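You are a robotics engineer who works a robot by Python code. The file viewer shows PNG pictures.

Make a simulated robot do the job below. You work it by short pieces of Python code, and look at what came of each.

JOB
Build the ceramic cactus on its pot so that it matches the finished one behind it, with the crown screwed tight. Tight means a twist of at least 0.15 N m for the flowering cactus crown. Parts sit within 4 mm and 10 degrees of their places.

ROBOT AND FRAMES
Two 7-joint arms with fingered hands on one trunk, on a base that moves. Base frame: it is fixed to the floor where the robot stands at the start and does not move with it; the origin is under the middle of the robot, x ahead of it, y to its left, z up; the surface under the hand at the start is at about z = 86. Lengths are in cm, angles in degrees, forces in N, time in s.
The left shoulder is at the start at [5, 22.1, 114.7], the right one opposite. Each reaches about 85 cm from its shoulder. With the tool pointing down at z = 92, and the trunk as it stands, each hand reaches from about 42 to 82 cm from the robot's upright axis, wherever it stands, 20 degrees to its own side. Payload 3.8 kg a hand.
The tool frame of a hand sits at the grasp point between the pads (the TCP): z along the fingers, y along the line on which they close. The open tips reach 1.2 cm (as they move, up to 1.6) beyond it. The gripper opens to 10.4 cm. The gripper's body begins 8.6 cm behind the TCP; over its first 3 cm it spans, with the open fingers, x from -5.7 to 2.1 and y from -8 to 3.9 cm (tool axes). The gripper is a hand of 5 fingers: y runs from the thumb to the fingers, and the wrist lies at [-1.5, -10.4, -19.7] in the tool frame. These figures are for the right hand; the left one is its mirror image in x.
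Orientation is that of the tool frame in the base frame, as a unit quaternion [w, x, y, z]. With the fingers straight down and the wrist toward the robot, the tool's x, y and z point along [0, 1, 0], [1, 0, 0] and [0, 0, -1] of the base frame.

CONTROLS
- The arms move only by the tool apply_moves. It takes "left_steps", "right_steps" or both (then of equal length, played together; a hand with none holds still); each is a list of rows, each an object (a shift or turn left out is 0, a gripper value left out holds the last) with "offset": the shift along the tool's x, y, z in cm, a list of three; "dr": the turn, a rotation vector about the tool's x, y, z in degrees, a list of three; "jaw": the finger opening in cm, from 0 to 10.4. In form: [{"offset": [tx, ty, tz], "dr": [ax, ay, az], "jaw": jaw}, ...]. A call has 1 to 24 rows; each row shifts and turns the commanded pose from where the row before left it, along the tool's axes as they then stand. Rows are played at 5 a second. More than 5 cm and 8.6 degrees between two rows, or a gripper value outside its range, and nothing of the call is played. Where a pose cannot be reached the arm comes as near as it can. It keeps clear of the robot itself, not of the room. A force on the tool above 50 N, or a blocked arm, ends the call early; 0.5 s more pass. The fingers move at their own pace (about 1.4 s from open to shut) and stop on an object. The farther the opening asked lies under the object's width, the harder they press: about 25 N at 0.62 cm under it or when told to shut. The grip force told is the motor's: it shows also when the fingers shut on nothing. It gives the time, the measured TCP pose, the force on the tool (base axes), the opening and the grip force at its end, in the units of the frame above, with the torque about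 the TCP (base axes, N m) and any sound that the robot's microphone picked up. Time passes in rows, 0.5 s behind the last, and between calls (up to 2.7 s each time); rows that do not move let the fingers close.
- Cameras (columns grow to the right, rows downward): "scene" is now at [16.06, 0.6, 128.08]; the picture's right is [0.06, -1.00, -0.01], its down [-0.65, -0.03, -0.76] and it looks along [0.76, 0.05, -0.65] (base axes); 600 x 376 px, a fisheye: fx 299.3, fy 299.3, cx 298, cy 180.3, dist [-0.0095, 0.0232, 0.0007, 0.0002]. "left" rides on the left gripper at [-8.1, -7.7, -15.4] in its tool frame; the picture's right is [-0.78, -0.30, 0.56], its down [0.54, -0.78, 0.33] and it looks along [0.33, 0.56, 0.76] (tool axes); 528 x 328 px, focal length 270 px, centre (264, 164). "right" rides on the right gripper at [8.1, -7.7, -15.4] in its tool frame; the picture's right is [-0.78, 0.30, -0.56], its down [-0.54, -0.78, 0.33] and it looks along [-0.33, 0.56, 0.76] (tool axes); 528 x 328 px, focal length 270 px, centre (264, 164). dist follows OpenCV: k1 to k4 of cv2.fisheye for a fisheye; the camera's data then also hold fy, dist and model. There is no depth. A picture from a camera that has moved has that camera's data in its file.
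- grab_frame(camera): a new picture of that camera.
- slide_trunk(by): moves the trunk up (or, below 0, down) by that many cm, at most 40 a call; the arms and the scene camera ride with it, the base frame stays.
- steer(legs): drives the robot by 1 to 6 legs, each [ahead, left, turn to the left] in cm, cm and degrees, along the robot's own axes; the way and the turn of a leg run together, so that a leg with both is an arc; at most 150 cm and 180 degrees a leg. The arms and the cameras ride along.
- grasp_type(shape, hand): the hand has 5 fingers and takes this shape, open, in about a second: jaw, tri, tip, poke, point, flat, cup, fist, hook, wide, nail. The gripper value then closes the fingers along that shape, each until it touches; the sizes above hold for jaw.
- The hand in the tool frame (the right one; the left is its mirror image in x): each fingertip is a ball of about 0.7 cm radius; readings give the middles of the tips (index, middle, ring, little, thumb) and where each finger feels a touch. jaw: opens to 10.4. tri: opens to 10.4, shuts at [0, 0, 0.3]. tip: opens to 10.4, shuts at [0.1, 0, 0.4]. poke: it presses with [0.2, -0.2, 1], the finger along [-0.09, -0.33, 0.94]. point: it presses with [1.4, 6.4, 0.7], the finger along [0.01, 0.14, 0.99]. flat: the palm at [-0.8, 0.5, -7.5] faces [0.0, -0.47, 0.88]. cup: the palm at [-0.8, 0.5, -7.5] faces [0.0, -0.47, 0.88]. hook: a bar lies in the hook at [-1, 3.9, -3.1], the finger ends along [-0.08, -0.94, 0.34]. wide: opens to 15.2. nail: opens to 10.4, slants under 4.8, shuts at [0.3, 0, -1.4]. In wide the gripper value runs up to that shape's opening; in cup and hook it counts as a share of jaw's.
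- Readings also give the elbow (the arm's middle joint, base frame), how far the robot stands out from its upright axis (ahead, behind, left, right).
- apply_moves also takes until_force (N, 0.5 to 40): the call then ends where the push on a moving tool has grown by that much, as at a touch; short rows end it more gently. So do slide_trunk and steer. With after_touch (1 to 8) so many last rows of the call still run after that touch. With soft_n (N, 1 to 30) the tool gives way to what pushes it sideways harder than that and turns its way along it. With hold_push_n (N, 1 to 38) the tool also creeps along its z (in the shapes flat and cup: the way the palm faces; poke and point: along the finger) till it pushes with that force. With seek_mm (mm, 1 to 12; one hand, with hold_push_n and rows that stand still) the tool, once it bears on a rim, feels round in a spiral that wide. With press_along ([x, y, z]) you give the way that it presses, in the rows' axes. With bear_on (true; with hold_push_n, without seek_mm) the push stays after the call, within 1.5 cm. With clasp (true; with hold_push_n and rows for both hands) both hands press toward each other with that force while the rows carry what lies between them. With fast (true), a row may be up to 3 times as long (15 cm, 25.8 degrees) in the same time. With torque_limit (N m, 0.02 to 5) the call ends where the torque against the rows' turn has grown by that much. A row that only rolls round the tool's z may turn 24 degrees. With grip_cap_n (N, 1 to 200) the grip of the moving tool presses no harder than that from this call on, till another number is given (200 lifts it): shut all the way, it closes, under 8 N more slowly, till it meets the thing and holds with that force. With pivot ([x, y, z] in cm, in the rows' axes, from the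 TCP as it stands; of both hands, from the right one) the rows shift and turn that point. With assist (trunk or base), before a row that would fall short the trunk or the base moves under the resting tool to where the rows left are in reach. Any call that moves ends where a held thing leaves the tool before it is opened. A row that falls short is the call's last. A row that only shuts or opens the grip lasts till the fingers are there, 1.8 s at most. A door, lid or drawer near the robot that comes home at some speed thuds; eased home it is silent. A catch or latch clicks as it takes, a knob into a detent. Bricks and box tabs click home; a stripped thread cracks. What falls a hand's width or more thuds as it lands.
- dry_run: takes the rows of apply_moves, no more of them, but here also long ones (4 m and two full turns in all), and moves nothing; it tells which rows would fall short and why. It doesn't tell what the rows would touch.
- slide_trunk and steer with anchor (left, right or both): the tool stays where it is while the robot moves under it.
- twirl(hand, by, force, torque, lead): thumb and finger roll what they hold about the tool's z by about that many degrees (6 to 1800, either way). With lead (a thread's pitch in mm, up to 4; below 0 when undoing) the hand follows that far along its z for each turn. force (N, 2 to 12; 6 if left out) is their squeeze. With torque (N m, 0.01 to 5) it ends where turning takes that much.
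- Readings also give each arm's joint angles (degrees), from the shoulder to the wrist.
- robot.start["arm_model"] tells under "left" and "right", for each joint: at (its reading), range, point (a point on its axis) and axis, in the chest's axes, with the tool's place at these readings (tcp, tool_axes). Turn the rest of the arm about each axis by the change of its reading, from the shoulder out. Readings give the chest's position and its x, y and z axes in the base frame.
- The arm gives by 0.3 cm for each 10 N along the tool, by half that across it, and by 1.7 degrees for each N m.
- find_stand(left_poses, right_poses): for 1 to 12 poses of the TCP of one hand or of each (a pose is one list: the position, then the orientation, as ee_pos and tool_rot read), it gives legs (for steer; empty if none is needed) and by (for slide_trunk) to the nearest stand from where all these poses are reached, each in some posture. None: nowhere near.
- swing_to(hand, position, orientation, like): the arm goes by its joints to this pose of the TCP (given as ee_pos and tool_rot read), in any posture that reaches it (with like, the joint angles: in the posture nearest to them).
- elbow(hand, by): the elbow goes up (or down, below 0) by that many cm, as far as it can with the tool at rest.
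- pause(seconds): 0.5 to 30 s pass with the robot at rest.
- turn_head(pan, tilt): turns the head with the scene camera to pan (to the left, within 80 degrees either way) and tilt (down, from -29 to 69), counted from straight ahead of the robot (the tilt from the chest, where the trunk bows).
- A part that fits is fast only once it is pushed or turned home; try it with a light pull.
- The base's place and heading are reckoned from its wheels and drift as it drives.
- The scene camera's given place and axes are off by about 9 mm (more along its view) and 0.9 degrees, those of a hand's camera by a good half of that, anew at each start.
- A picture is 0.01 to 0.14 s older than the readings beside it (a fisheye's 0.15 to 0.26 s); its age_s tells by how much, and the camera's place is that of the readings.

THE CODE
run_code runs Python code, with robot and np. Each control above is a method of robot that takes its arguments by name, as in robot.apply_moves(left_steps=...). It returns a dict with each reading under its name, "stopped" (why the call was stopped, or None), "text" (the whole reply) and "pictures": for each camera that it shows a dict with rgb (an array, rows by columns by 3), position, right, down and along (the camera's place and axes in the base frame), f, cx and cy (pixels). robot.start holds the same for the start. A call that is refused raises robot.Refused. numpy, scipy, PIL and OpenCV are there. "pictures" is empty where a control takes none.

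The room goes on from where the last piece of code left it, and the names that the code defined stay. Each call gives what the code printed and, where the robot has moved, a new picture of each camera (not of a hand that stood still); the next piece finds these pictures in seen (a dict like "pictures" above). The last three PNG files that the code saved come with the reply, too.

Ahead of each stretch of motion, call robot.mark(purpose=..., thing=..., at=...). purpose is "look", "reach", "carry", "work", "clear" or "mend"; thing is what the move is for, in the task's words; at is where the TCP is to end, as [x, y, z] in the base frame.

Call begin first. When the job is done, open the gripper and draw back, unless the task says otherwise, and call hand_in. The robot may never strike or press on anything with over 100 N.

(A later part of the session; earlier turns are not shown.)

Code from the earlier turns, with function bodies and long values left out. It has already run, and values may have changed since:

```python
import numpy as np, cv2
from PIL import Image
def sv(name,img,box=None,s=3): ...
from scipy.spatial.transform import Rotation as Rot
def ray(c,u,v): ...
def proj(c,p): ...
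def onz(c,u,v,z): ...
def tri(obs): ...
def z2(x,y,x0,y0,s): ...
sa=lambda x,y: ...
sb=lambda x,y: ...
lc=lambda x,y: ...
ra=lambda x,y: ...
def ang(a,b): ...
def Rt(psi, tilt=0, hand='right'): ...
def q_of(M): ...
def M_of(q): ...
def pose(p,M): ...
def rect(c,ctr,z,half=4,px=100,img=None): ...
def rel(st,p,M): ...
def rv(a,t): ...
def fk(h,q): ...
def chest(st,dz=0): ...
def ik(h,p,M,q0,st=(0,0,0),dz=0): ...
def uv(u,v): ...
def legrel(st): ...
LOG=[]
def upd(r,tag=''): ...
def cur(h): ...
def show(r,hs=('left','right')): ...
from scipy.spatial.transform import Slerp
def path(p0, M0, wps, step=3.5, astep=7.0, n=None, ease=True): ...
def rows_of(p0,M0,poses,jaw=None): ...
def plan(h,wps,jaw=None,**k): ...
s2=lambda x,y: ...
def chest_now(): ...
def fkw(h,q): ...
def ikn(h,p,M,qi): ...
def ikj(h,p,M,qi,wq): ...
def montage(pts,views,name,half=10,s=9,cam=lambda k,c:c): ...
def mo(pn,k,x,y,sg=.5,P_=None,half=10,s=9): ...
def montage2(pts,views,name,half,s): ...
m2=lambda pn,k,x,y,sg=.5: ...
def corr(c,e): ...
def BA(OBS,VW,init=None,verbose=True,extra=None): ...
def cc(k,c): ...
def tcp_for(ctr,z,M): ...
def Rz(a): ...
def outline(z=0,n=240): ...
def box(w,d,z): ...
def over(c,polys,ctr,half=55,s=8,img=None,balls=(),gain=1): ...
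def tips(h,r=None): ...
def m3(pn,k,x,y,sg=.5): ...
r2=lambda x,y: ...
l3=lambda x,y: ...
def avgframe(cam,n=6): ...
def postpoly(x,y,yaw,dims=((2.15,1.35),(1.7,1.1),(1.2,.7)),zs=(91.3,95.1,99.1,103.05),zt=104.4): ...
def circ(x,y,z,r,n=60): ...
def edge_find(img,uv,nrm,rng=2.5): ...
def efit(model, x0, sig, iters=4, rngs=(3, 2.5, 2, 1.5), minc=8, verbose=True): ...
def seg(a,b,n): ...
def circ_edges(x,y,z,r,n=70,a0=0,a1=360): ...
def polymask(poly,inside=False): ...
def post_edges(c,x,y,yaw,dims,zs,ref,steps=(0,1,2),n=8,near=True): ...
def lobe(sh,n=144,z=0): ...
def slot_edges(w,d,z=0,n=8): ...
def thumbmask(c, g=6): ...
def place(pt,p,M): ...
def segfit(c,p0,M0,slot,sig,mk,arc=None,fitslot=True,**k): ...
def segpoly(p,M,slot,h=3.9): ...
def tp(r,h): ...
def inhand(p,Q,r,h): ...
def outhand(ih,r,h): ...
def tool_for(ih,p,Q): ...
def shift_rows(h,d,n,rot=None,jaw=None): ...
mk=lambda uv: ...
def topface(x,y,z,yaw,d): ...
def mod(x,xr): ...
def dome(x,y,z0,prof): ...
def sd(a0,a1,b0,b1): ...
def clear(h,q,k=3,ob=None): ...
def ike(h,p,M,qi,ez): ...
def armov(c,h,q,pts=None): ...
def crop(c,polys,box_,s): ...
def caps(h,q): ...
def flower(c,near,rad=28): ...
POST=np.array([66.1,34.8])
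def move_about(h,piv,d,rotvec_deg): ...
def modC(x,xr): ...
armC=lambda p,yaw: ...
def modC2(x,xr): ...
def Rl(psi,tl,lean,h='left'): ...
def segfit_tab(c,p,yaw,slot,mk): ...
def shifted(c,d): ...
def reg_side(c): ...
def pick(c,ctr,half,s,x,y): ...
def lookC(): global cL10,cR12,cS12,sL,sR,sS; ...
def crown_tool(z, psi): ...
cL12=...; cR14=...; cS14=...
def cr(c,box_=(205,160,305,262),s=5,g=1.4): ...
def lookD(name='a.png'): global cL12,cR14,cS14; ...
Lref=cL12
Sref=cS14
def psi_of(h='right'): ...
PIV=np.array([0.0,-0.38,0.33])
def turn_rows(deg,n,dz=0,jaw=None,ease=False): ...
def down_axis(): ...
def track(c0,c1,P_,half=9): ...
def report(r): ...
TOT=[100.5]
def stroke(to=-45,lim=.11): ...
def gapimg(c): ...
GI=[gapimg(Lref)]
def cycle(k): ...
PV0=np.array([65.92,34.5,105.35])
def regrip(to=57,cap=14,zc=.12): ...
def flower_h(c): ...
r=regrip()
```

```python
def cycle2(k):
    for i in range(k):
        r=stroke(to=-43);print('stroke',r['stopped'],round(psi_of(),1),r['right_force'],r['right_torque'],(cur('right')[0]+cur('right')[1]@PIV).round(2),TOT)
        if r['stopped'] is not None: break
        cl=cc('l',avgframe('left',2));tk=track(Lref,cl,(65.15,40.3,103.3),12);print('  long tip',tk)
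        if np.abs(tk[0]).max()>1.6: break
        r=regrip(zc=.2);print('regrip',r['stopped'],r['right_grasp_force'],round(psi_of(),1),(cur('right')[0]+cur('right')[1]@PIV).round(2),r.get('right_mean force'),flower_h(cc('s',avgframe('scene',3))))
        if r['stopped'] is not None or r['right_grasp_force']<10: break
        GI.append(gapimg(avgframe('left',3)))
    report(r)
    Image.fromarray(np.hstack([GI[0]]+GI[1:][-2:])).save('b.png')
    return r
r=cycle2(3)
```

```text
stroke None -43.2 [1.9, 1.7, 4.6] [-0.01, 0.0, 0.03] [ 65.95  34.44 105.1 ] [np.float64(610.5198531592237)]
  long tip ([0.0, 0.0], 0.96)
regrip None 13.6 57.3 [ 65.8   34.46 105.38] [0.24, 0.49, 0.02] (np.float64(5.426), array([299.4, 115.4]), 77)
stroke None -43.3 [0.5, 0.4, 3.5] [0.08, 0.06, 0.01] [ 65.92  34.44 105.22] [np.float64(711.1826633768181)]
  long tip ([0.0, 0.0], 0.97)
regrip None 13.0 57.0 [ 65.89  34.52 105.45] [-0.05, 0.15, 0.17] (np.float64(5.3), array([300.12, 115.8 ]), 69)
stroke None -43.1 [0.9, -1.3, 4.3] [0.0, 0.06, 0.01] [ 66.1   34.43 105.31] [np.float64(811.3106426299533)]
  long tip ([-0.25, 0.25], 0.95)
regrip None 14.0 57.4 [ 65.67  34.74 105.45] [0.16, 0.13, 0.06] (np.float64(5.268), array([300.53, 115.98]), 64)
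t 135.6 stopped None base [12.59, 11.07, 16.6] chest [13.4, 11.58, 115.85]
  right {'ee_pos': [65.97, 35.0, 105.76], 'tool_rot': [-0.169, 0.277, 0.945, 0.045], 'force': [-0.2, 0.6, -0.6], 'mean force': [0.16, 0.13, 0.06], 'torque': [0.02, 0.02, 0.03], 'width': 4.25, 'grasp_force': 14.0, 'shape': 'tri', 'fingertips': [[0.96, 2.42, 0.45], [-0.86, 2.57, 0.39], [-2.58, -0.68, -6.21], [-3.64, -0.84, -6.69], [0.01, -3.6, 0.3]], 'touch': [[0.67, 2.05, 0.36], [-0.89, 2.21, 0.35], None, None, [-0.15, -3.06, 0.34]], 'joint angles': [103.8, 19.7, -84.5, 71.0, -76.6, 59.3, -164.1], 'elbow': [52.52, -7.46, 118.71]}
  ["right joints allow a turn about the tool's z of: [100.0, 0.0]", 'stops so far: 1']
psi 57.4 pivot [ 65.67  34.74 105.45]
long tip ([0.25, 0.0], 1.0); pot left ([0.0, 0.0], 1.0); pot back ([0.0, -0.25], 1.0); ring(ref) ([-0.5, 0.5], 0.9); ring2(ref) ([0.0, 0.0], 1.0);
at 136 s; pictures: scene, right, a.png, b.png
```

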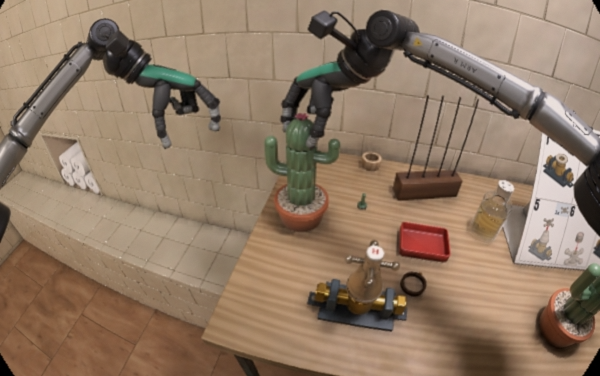

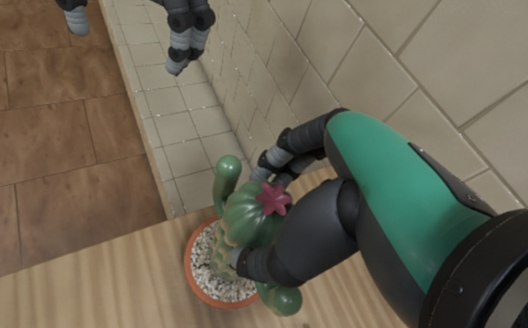

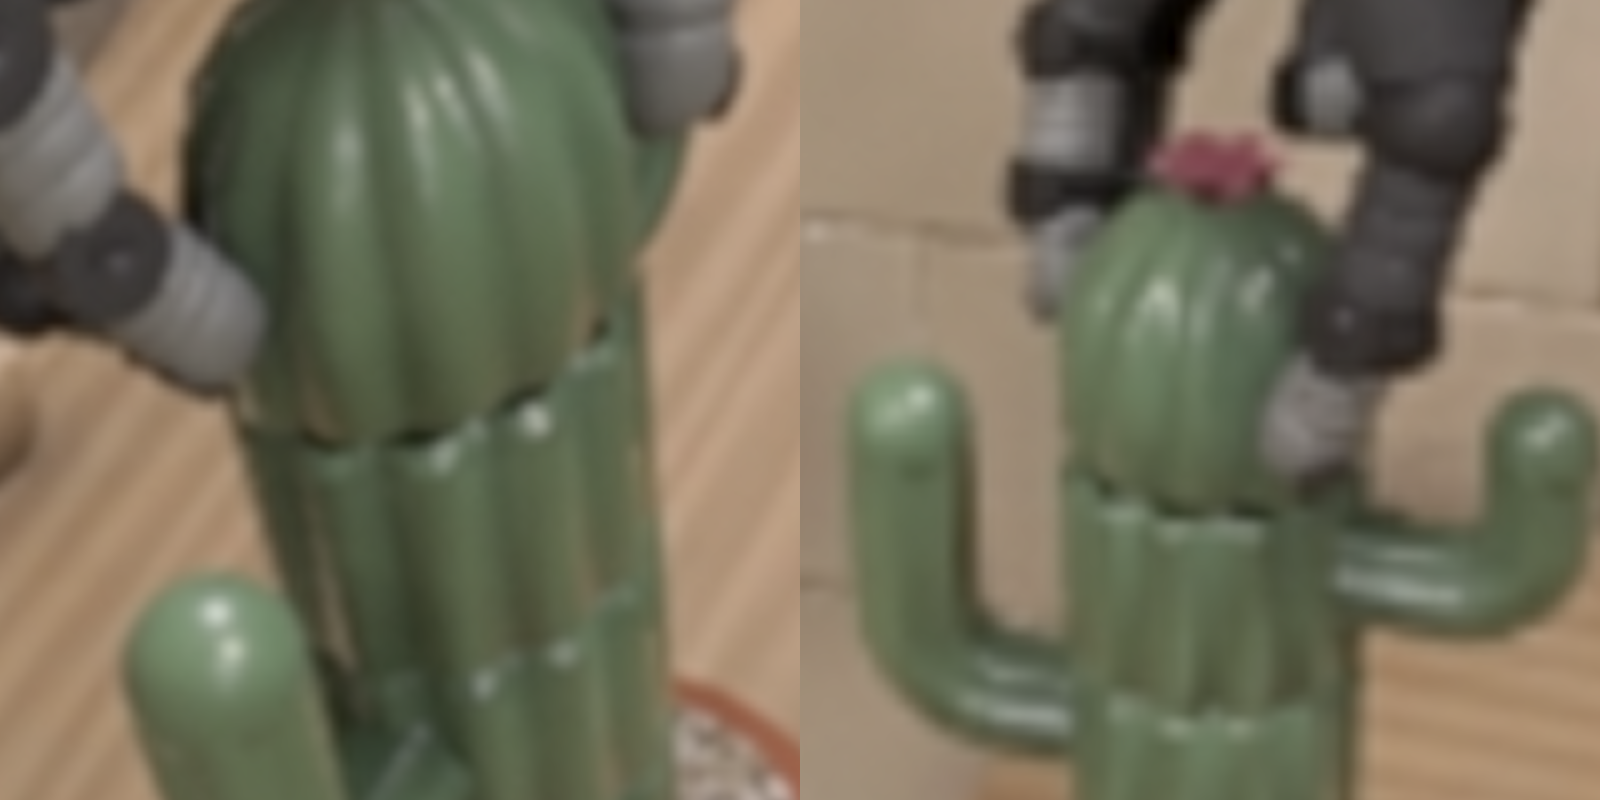

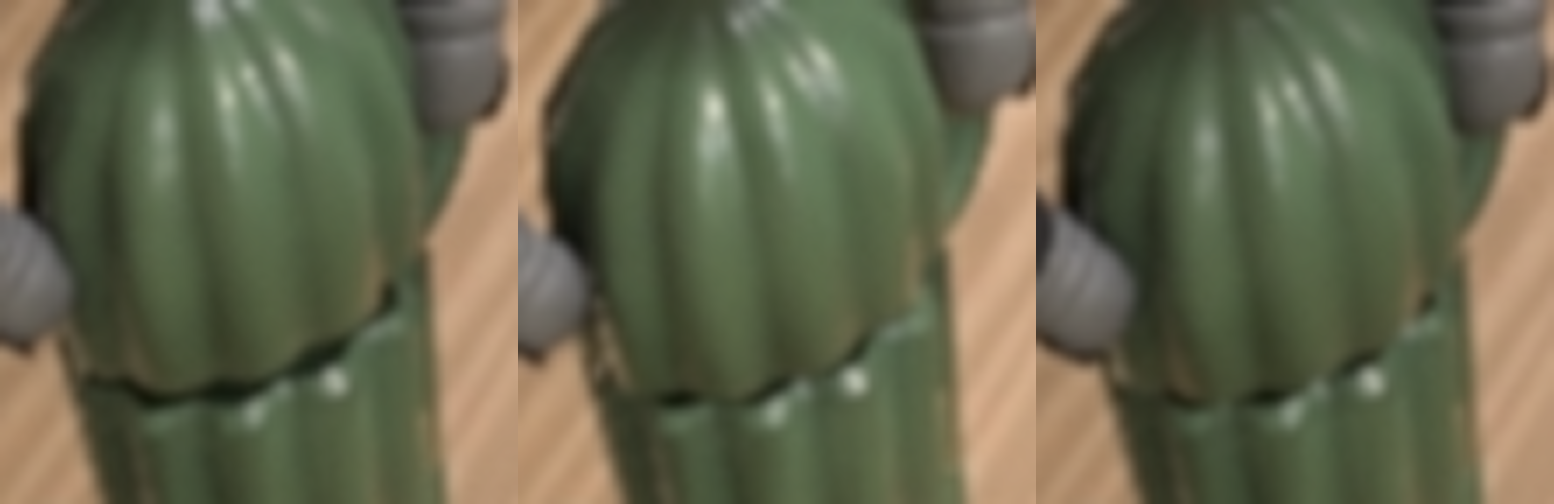

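```python
AX=np.array([65.89,34.48])
def turn_rows(deg,n,dz=0,jaw=None,ease=False):
    p0,M0=cur('right');c=np.r_[AX,p0[2]]
    t=np.arange(1,n+1)/n
    return rows_of(p0,M0,[(c+Rz(deg*k)@(p0-c)+[0,0,dz*k],Rz(deg*k)@M0) for k in t],jaw)
r=cycle2(2)
```

```text
stroke None -43.3 [-0.1, 4.0, 4.1] [0.09, 0.08, 0.02] [ 66.19  34.64 105.25] [np.float64(912.0401309790805)]
  long tip ([0.25, -0.25], 0.9)
regrip None 13.9 57.2 [ 66.04  34.5  105.55] [0.18, 0.51, 0.17] (np.float64(5.311), array([299.57, 115.76]), 78)
stroke None -43.2 [0.7, -1.8, 2.7] [-0.01, -0.03, 0.02] [ 65.82  34.27 105.44] [np.float64(1012.3948078380257)]
  long tip ([-0.25, -0.25], 0.97)
regrip None 13.4 57.0 [ 65.9   34.43 105.18] [-0.12, -0.12, 0.21] (np.float64(5.291), array([300.31, 116.16]), 67)
t 149.9 stopped None base [12.6, 11.08, 16.6] chest [13.57, 11.46, 115.82]
  right {'ee_pos': [66.2, 34.69, 105.49], 'tool_rot': [-0.168, 0.28, 0.944, 0.049], 'force': [-0.1, -1.6, 0.0], 'mean force': [-0.12, -0.12, 0.21], 'torque': [0.03, -0.03, 0.0], 'width': 4.63, 'grasp_force': 13.4, 'shape': 'tri', 'fingertips': [[0.97, 2.69, 0.34], [-0.81, 2.69, 0.4], [-2.49, -0.7, -5.63], [-3.61, -0.86, -6.27], [0.02, -3.63, 0.24]], 'touch': [[0.74, 2.15, 0.37], [-0.7, 2.3, 0.45], None, None, [0.03, -3.0, 0.29]], 'joint angles': [103.1, 20.3, -83.9, 71.5, -77.4, 58.9, -163.8], 'elbow': [52.66, -7.23, 118.56]}
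  ["right joints allow a turn about the tool's z of: [100.0, 0.0]", 'stops so far: 1']
psi 57.0 pivot [ 65.9   34.43 105.18]
long tip ([0.25, 0.0], 1.0); pot left ([0.0, 0.0], 1.0); pot back ([0.0, -0.25], 1.0); ring(ref) ([-0.5, 0.5], 0.86); ring2(ref) ([0.0, 0.0], 0.99);
at 150 s; pictures: scene, right, a.png, b.png
```

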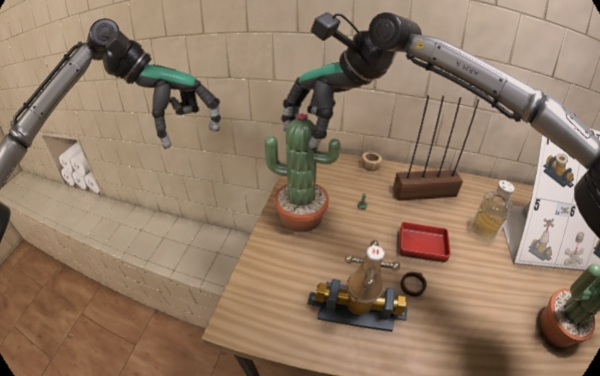

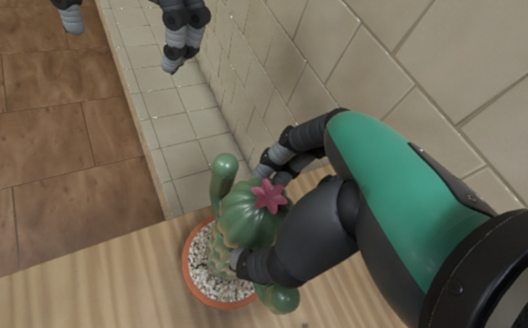

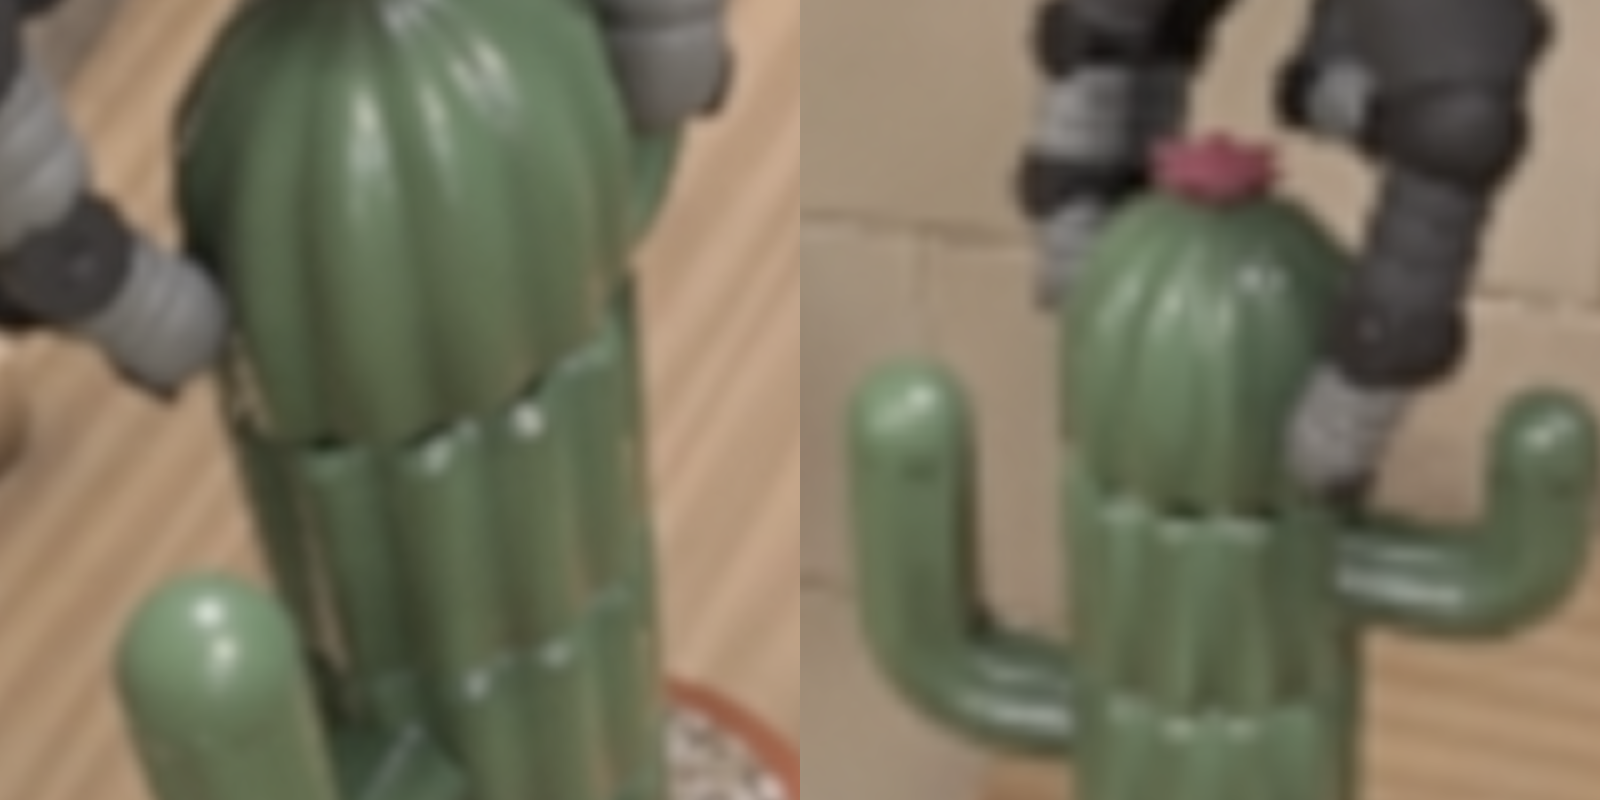

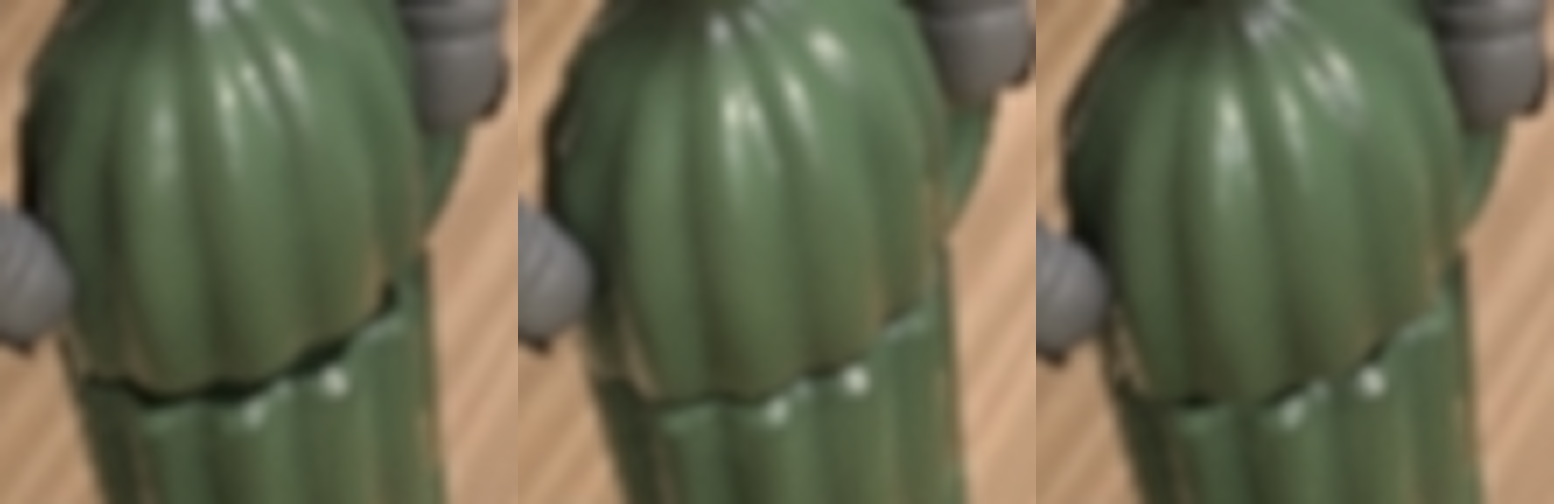

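```python
r=cycle2(2)
```

```text
stroke None -42.8 [-1.1, 1.0, 2.5] [0.01, -0.02, 0.0] [ 65.88  34.43 105.19] [np.float64(1112.2094920772856)]
  long tip ([0.0, -0.25], 0.96)
regrip None 13.8 56.8 [ 65.92  34.52 105.42] [-0.15, -0.01, 0.26] (np.float64(5.271), array([299.71, 116.25]), 79)
stroke None -43.0 [-0.2, 0.4, 3.4] [0.04, 0.02, 0.03] [ 66.03  34.29 105.3 ] [np.float64(1211.948756687954)]
  long tip ([-0.25, -0.25], 0.95)
regrip None 14.1 57.0 [ 65.93  34.69 105.22] [0.38, -0.05, -0.06] (np.float64(5.156), array([300.29, 116.6 ]), 63)
t 164.9 stopped None base [12.59, 11.07, 16.6] chest [13.45, 11.48, 115.76]
  right {'ee_pos': [66.23, 34.95, 105.53], 'tool_rot': [-0.166, 0.28, 0.944, 0.045], 'force': [0.2, 1.2, 0.8], 'mean force': [0.38, -0.05, -0.06], 'torque': [-0.05, 0.04, -0.01], 'width': 4.38, 'grasp_force': 14.1, 'shape': 'tri', 'fingertips': [[0.9, 2.42, 0.4], [-0.88, 2.61, 0.38], [-2.38, -0.78, -6.1], [-3.62, -0.73, -6.66], [-0.04, -3.63, 0.33]], 'touch': [[0.71, 2.11, 0.43], [-0.66, 2.21, 0.37], None, None, [-0.1, -3.12, 0.4]], 'joint angles': [103.0, 19.7, -83.4, 71.2, -78.2, 59.6, -163.7], 'elbow': [52.65, -7.06, 118.22]}
  ["right joints allow a turn about the tool's z of: [100.0, 0.0]", 'stops so far: 1']
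psi 57.0 pivot [ 65.93  34.69 105.22]
long tip ([0.25, 0.0], 1.0); pot left ([0.0, 0.0], 1.0); pot back ([0.25, -0.25], 1.0); ring(ref) ([-0.5, 0.5], 0.91); ring2(ref) ([0.0, 0.0], 0.99);
at 165 s; pictures: scene, a.png, b.png
```

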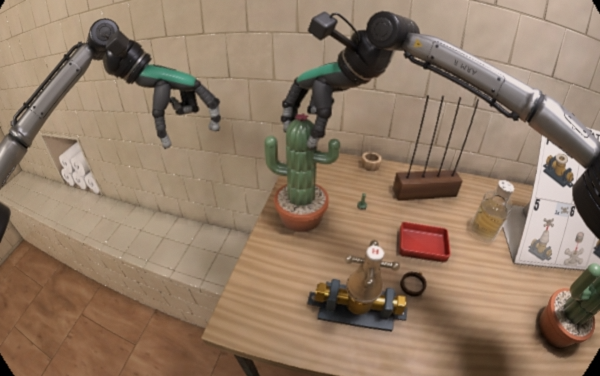

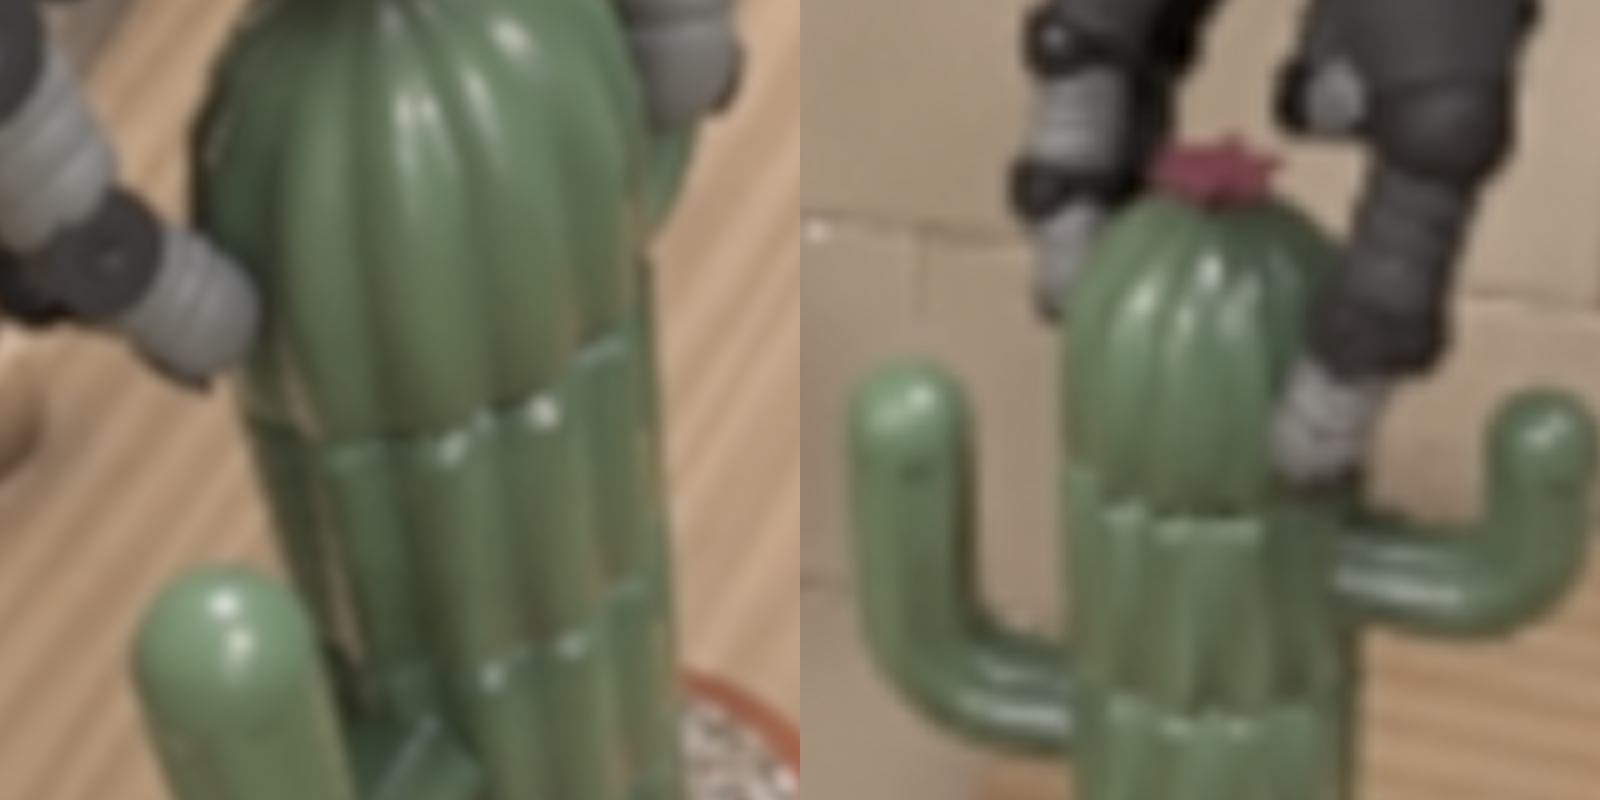

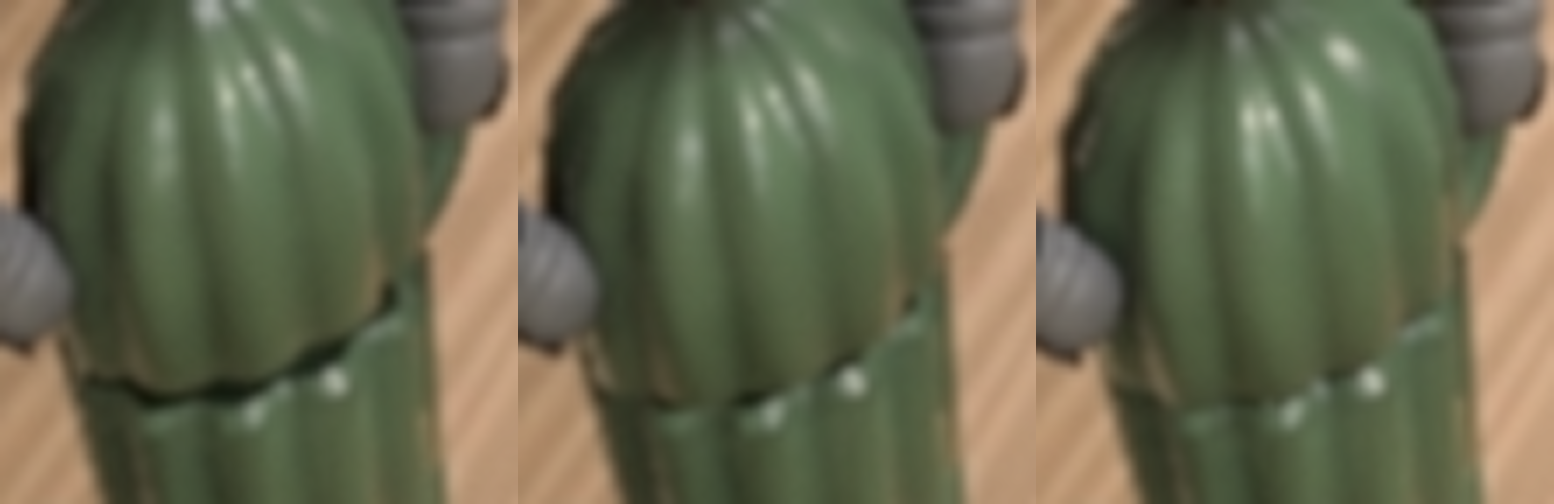

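```python
r=cycle2(2)
```

```text
stroke None -43.0 [0.8, 1.7, 3.7] [0.07, 0.05, -0.03] [ 66.24  34.51 105.22] [np.float64(1312.02096700938)]
  long tip ([0.0, -0.5], 0.95)
regrip None 13.7 57.4 [ 65.71  34.33 105.28] [-0.12, 0.26, 0.21] (np.float64(5.149), array([300.07, 116.66]), 64)
stroke None -43.5 [2.0, 1.7, 4.6] [-0.03, 0.04, 0.02] [ 65.93  34.71 105.47] [np.float64(1412.9531197059318)]
  long tip ([0.25, -0.25], 0.91)
regrip None 13.5 57.4 [ 65.71  34.5  105.19] [0.08, 0.26, 0.08] (np.float64(5.134), array([299.87, 116.73]), 73)
t 179.6 stopped None base [12.6, 11.08, 16.6] chest [13.47, 11.49, 115.75]
  right {'ee_pos': [66.01, 34.76, 105.5], 'tool_rot': [-0.168, 0.277, 0.945, 0.047], 'force': [1.3, -0.3, -0.7], 'mean force': [0.08, 0.26, 0.08], 'torque': [-0.02, -0.01, 0.0], 'width': 4.71, 'grasp_force': 13.5, 'shape': 'tri', 'fingertips': [[0.84, 2.59, 0.38], [-0.81, 2.8, 0.35], [-2.46, -0.72, -5.58], [-3.6, -0.81, -6.29], [-0.03, -3.58, 0.36]], 'touch': [[0.73, 2.15, 0.41], [-0.73, 2.31, 0.35], None, None, [-0.08, -2.97, 0.25]], 'joint angles': [102.6, 20.1, -83.0, 71.7, -78.3, 59.7, -163.8], 'elbow': [53.0, -7.59, 117.83]}
  ["right joints allow a turn about the tool's z of: [100.0, 0.0]", 'stops so far: 1']
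psi 57.4 pivot [ 65.71  34.5  105.19]
long tip ([0.5, -0.5], 1.0); pot left ([0.25, -0.25], 0.99); pot back ([0.25, -0.5], 0.99); ring(ref) ([-0.5, 0.25], 0.81); ring2(ref) ([0.0, 0.0], 0.99);
at 180 s; pictures: scene, right, a.png, b.png
```

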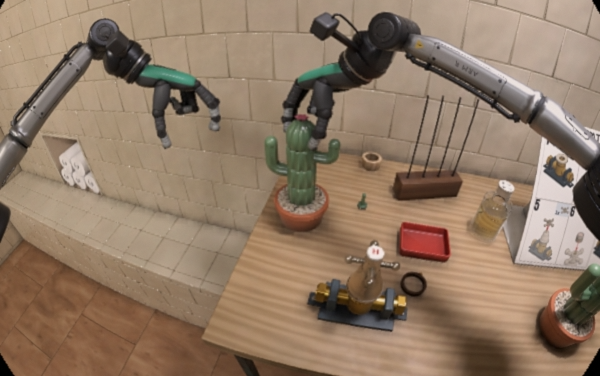

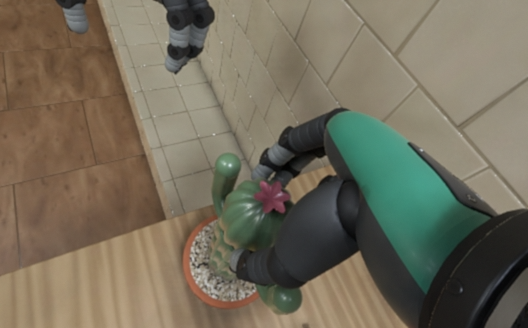

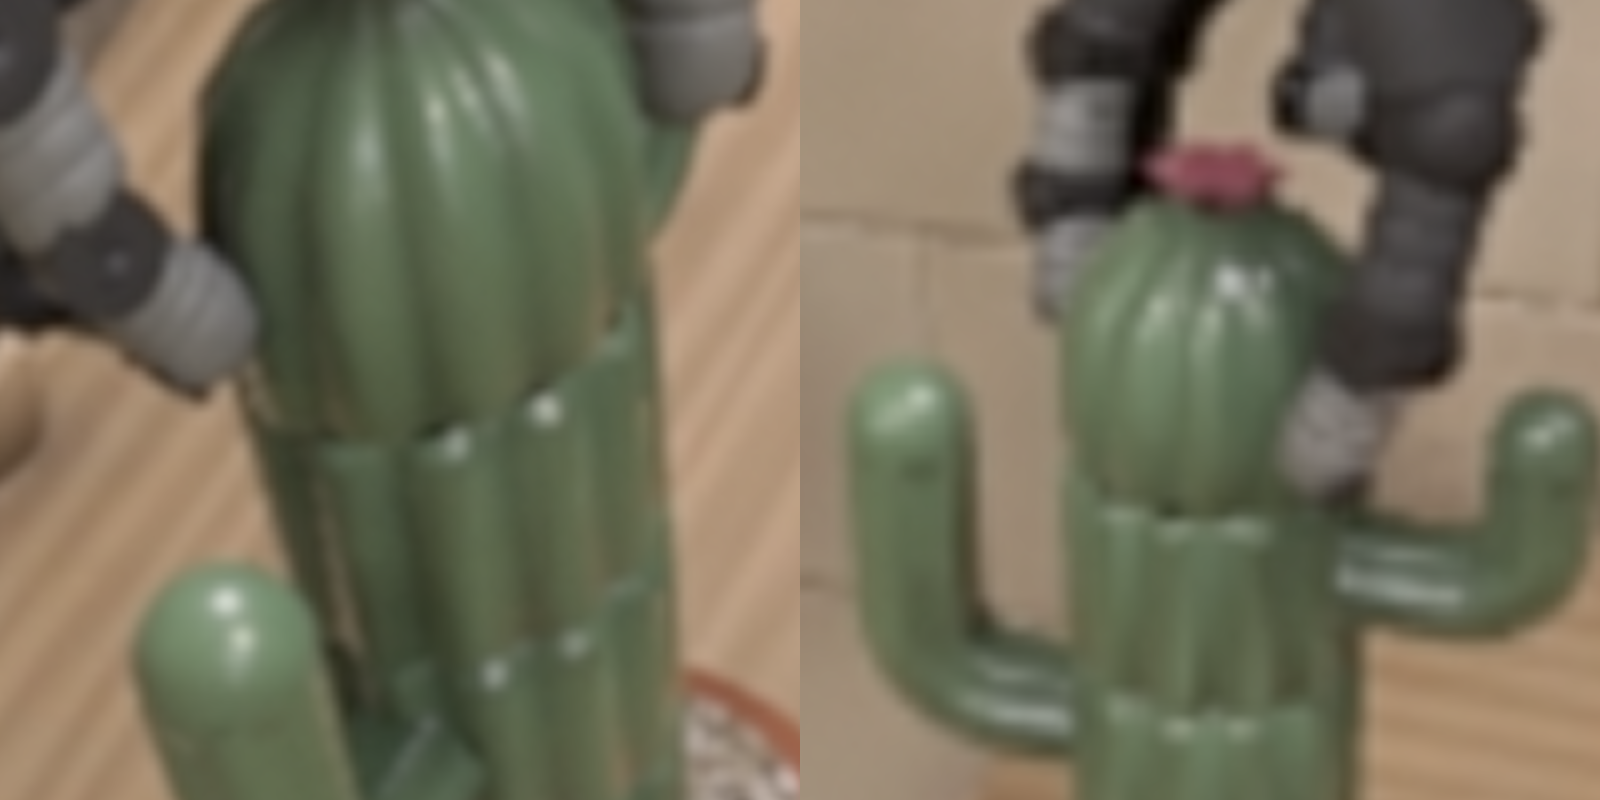

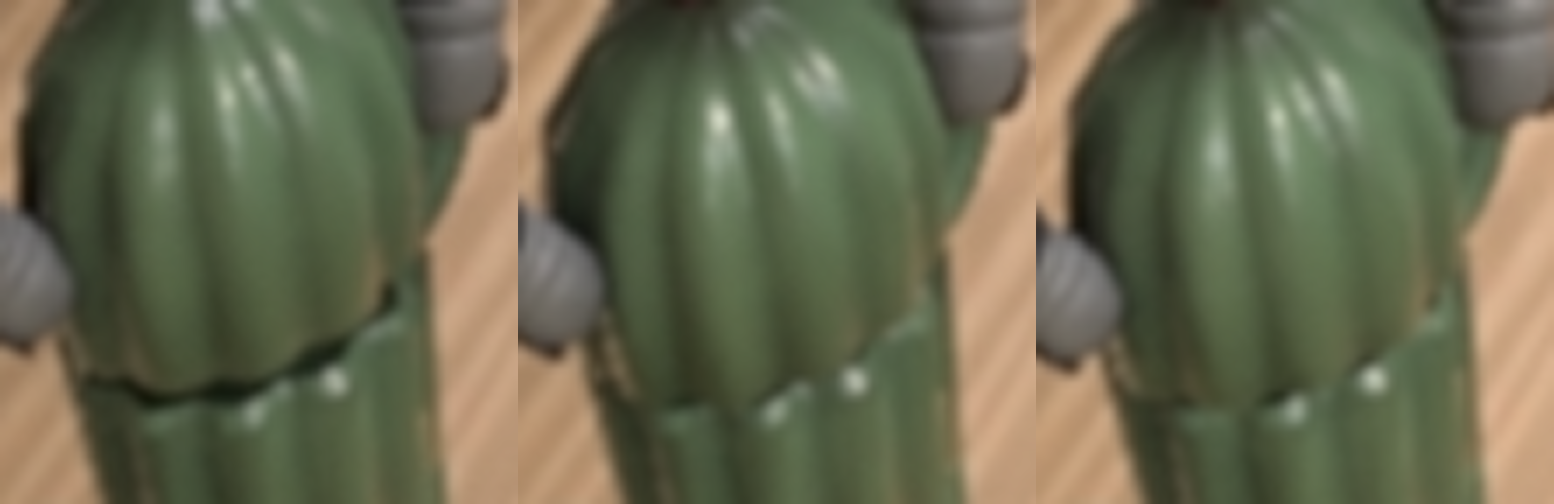

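```python
ks=set()
for t_,x in LOG: ks|=set(x.keys())
print([k for k in ks if not k.startswith(('left_','right_'))])
print([(t_,l) for t_,x in LOG for l in x['text'].split('\n') if any(w in l.lower() for w in('sound','heard','crack','click','thud'))])
r=cycle2(2)
```

```text
['head pan, tilt', 'chest position', 'stands out', 'stops so far', 'stopped in row 12 (left hand)', 'stopped in row 13 (left hand)', 'stopped in row 14 (left hand)', "right joints allow a turn about the tool's z of", 'chest axes', 'robot x, y, heading', 'stopped', 'text', 't', 'stopped in row 8 (right hand)', 'pictures', 'trunk travel left (down, up)', "left joints allow a turn about the tool's z of"]
[]
stroke None -42.9 [1.4, -0.8, 3.8] [0.01, 0.05, 0.09] [ 66.08  34.68 105.16] [np.float64(1513.2184190131147)]
  long tip ([-1.75, -0.25], 0.94)
t 182.4 stopped None base [12.59, 11.07, 16.6] chest [13.36, 11.57, 115.7]
  right {'ee_pos': [66.28, 34.34, 105.47], 'tool_rot': [-0.072, 0.902, 0.393, 0.163], 'force': [1.4, -0.8, 3.8], 'torque': [0.01, 0.05, 0.09], 'width': 4.32, 'grasp_force': 13.8, 'shape': 'tri', 'fingertips': [[0.84, 2.59, 0.38], [-0.81, 2.8, 0.35], [-2.46, -0.42, -6.64], [-3.67, -0.48, -7.09], [-0.23, -3.49, 0.35]], 'touch': [[0.7, 2.24, 0.39], [-0.69, 2.33, 0.4], None, None, [-0.11, -3.01, 0.33]], 'joint angles': [116.7, -0.7, -99.5, 73.2, -109.0, 98.1, -43.4], 'elbow': [49.19, 2.47, 124.63]}
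  ["right joints allow a turn about the tool's z of: [50.0, -110.0]", 'stops so far: 1']
psi -42.9 pivot [ 66.08  34.68 105.16]
long tip ([-1.75, -0.25], 0.94); pot left ([0.0, -0.25], 0.93); pot back ([-0.5, 0.5], 0.93); ring(ref) ([0.0, 0.0], 0.86); ring2(ref) ([0.0, -0.25], 0.98);
at 182 s; pictures: scene, right, a.png, b.png
```

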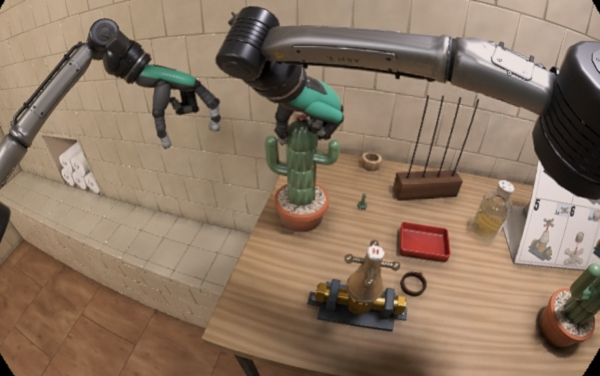

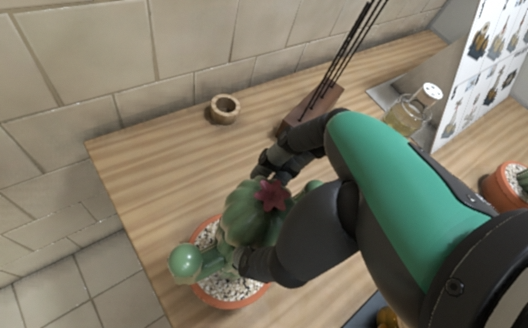

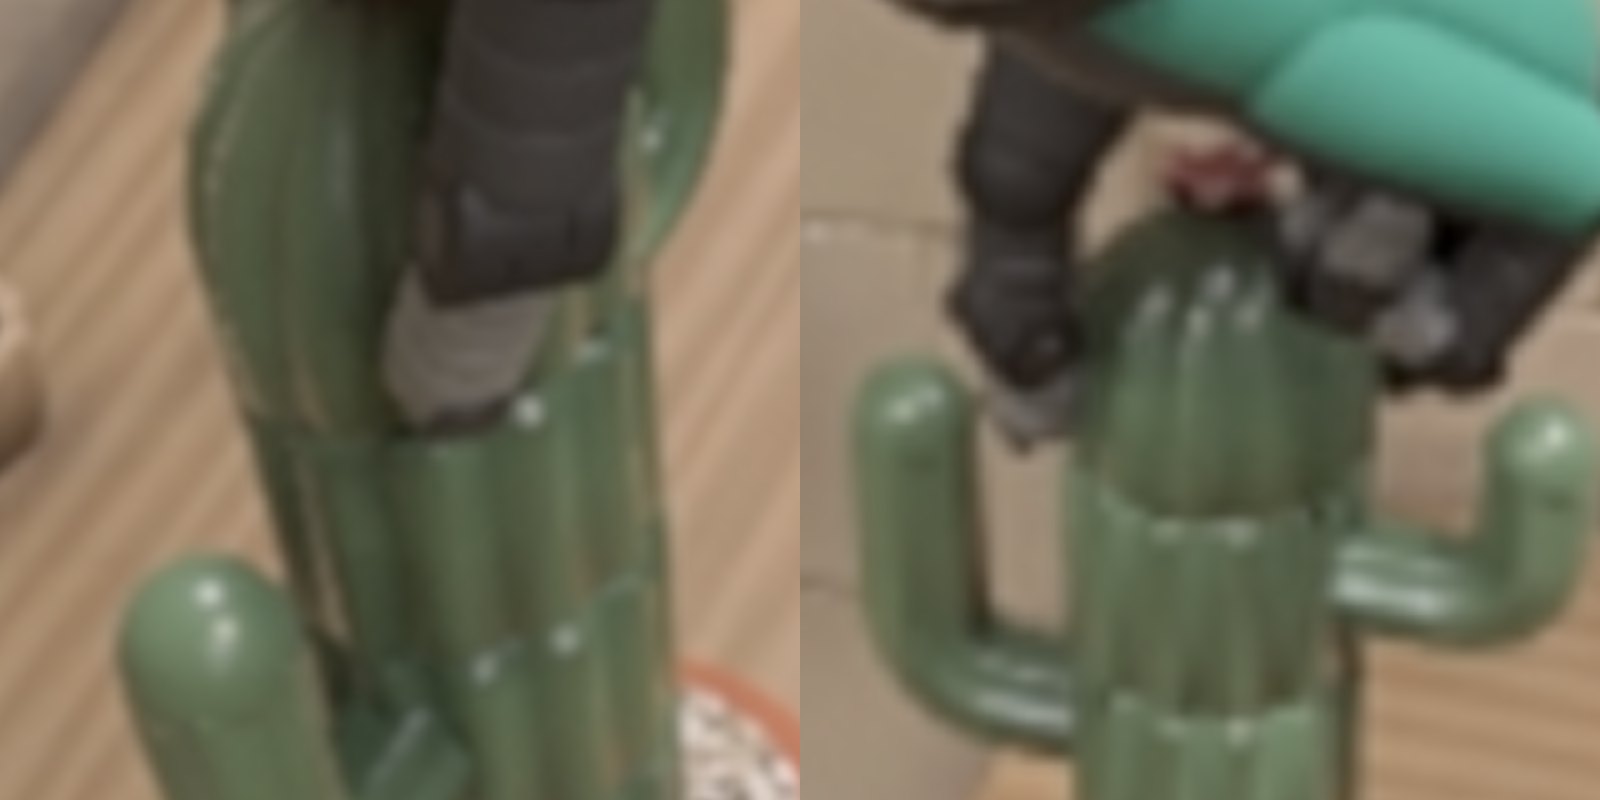

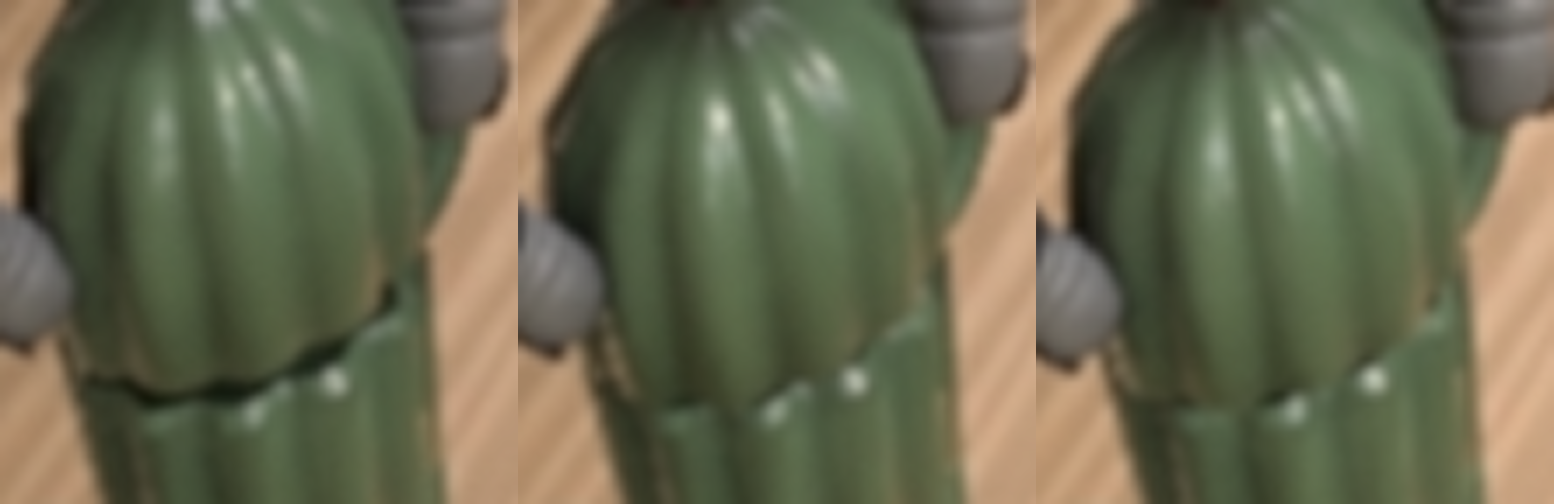

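```python
r=regrip(to=50,cap=16,zc=.2);show(r,('right',));print(psi_of(),(cur('right')[0]+cur('right')[1]@PIV).round(2))
lookD('c.png');Lpre,Rpre=cL12,cR14
robot.mark(purpose='work',thing='flowering cactus crown: tighten',at=[float(x) for x in cur('right')[0]])
a0=psi_of()
if r['stopped'] is None and r['right_grasp_force']>12:
    r=upd(robot.apply_moves(right_steps=turn_rows(-72,24),hold_push_n=7,press_along=down_axis(),torque_limit=0.22),'tighten');report(r);print(a0-psi_of())
    pk=lambda c:cv2.resize(c['rgb'][75:165,295:395].astype(np.float32),None,fx=7,fy=7,interpolation=cv2.INTER_CUBIC).clip(0,255).astype(np.uint8)
    Image.fromarray(np.hstack([pk(Lref),pk(cL12)])).save('b.png')
```

```text
t 186.6 stopped None base [12.59, 11.07, 16.6] chest [13.4, 11.53, 115.7]
  right {'ee_pos': [66.0, 34.79, 105.73], 'tool_rot': [-0.165, 0.338, 0.925, 0.056], 'force': [-0.6, -0.5, -0.4], 'mean force': [0.23, 0.18, 0.11], 'torque': [0.0, -0.02, 0.03], 'width': 4.66, 'grasp_force': 15.9, 'shape': 'tri', 'fingertips': [[0.87, 2.76, 0.43], [-0.94, 2.83, 0.42], [-2.47, -0.73, -5.66], [-3.67, -0.71, -6.4], [-0.03, -3.43, 0.34]], 'touch': [[0.57, 2.28, 0.42], [-0.84, 2.36, 0.47], None, None, [-0.02, -2.85, 0.31]], 'joint angles': [104.4, 21.8, -85.4, 76.4, -83.5, 57.4, -151.8], 'elbow': [52.47, -8.39, 118.77]}
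  ["right joints allow a turn about the tool's z of: [90.0, -10.0]", 'stops so far: 1']
49.93529953693502 [ 65.67  34.57 105.42]
t 192.1 stopped stopped in row 14 (right hand): the torque grew by the amount asked; the commanded pose is now the measured one base [12.6, 11.07, 16.6] chest [13.45, 11.43, 115.8]
  right {'ee_pos': [66.21, 34.65, 105.55], 'tool_rot': [-0.136, 0.625, 0.761, 0.11], 'force': [0.2, -0.2, 0.5], 'torque': [-0.02, -0.05, 0.14], 'width': 4.36, 'grasp_force': 15.2, 'shape': 'tri', 'fingertips': [[0.83, 2.6, 0.35], [-0.86, 2.68, 0.43], [-2.47, -0.48, -6.49], [-3.72, -0.53, -6.96], [0.12, -3.51, 0.31]], 'touch': [[0.54, 2.29, 0.38], [-0.79, 2.22, 0.35], None, None, [0.08, -3.04, 0.3]], 'joint angles': [113.3, 20.7, -95.2, 89.9, -109.1, 64.9, -91.4], 'elbow': [52.04, -7.87, 122.68]}
  ["right joints allow a turn about the tool's z of: [80.0, -50.0]", 'stops so far: 1', 'stopped in row 14 (right hand): the torque grew by the amount asked; the commanded pose is now the measured one']
psi 11.2 pivot [ 65.81  34.69 105.24]
long tip ([-2.75, -0.25], 0.96); pot left ([-0.25, 0.25], 0.95); pot back ([-0.75, 1.0], 0.89); ring(ref) ([0.0, 0.25], 0.85); ring2(ref) ([0.25, 0.0], 0.98); 
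38.700739324198224
at 192 s; pictures: scene, right, c.png, a.png, b.png
```

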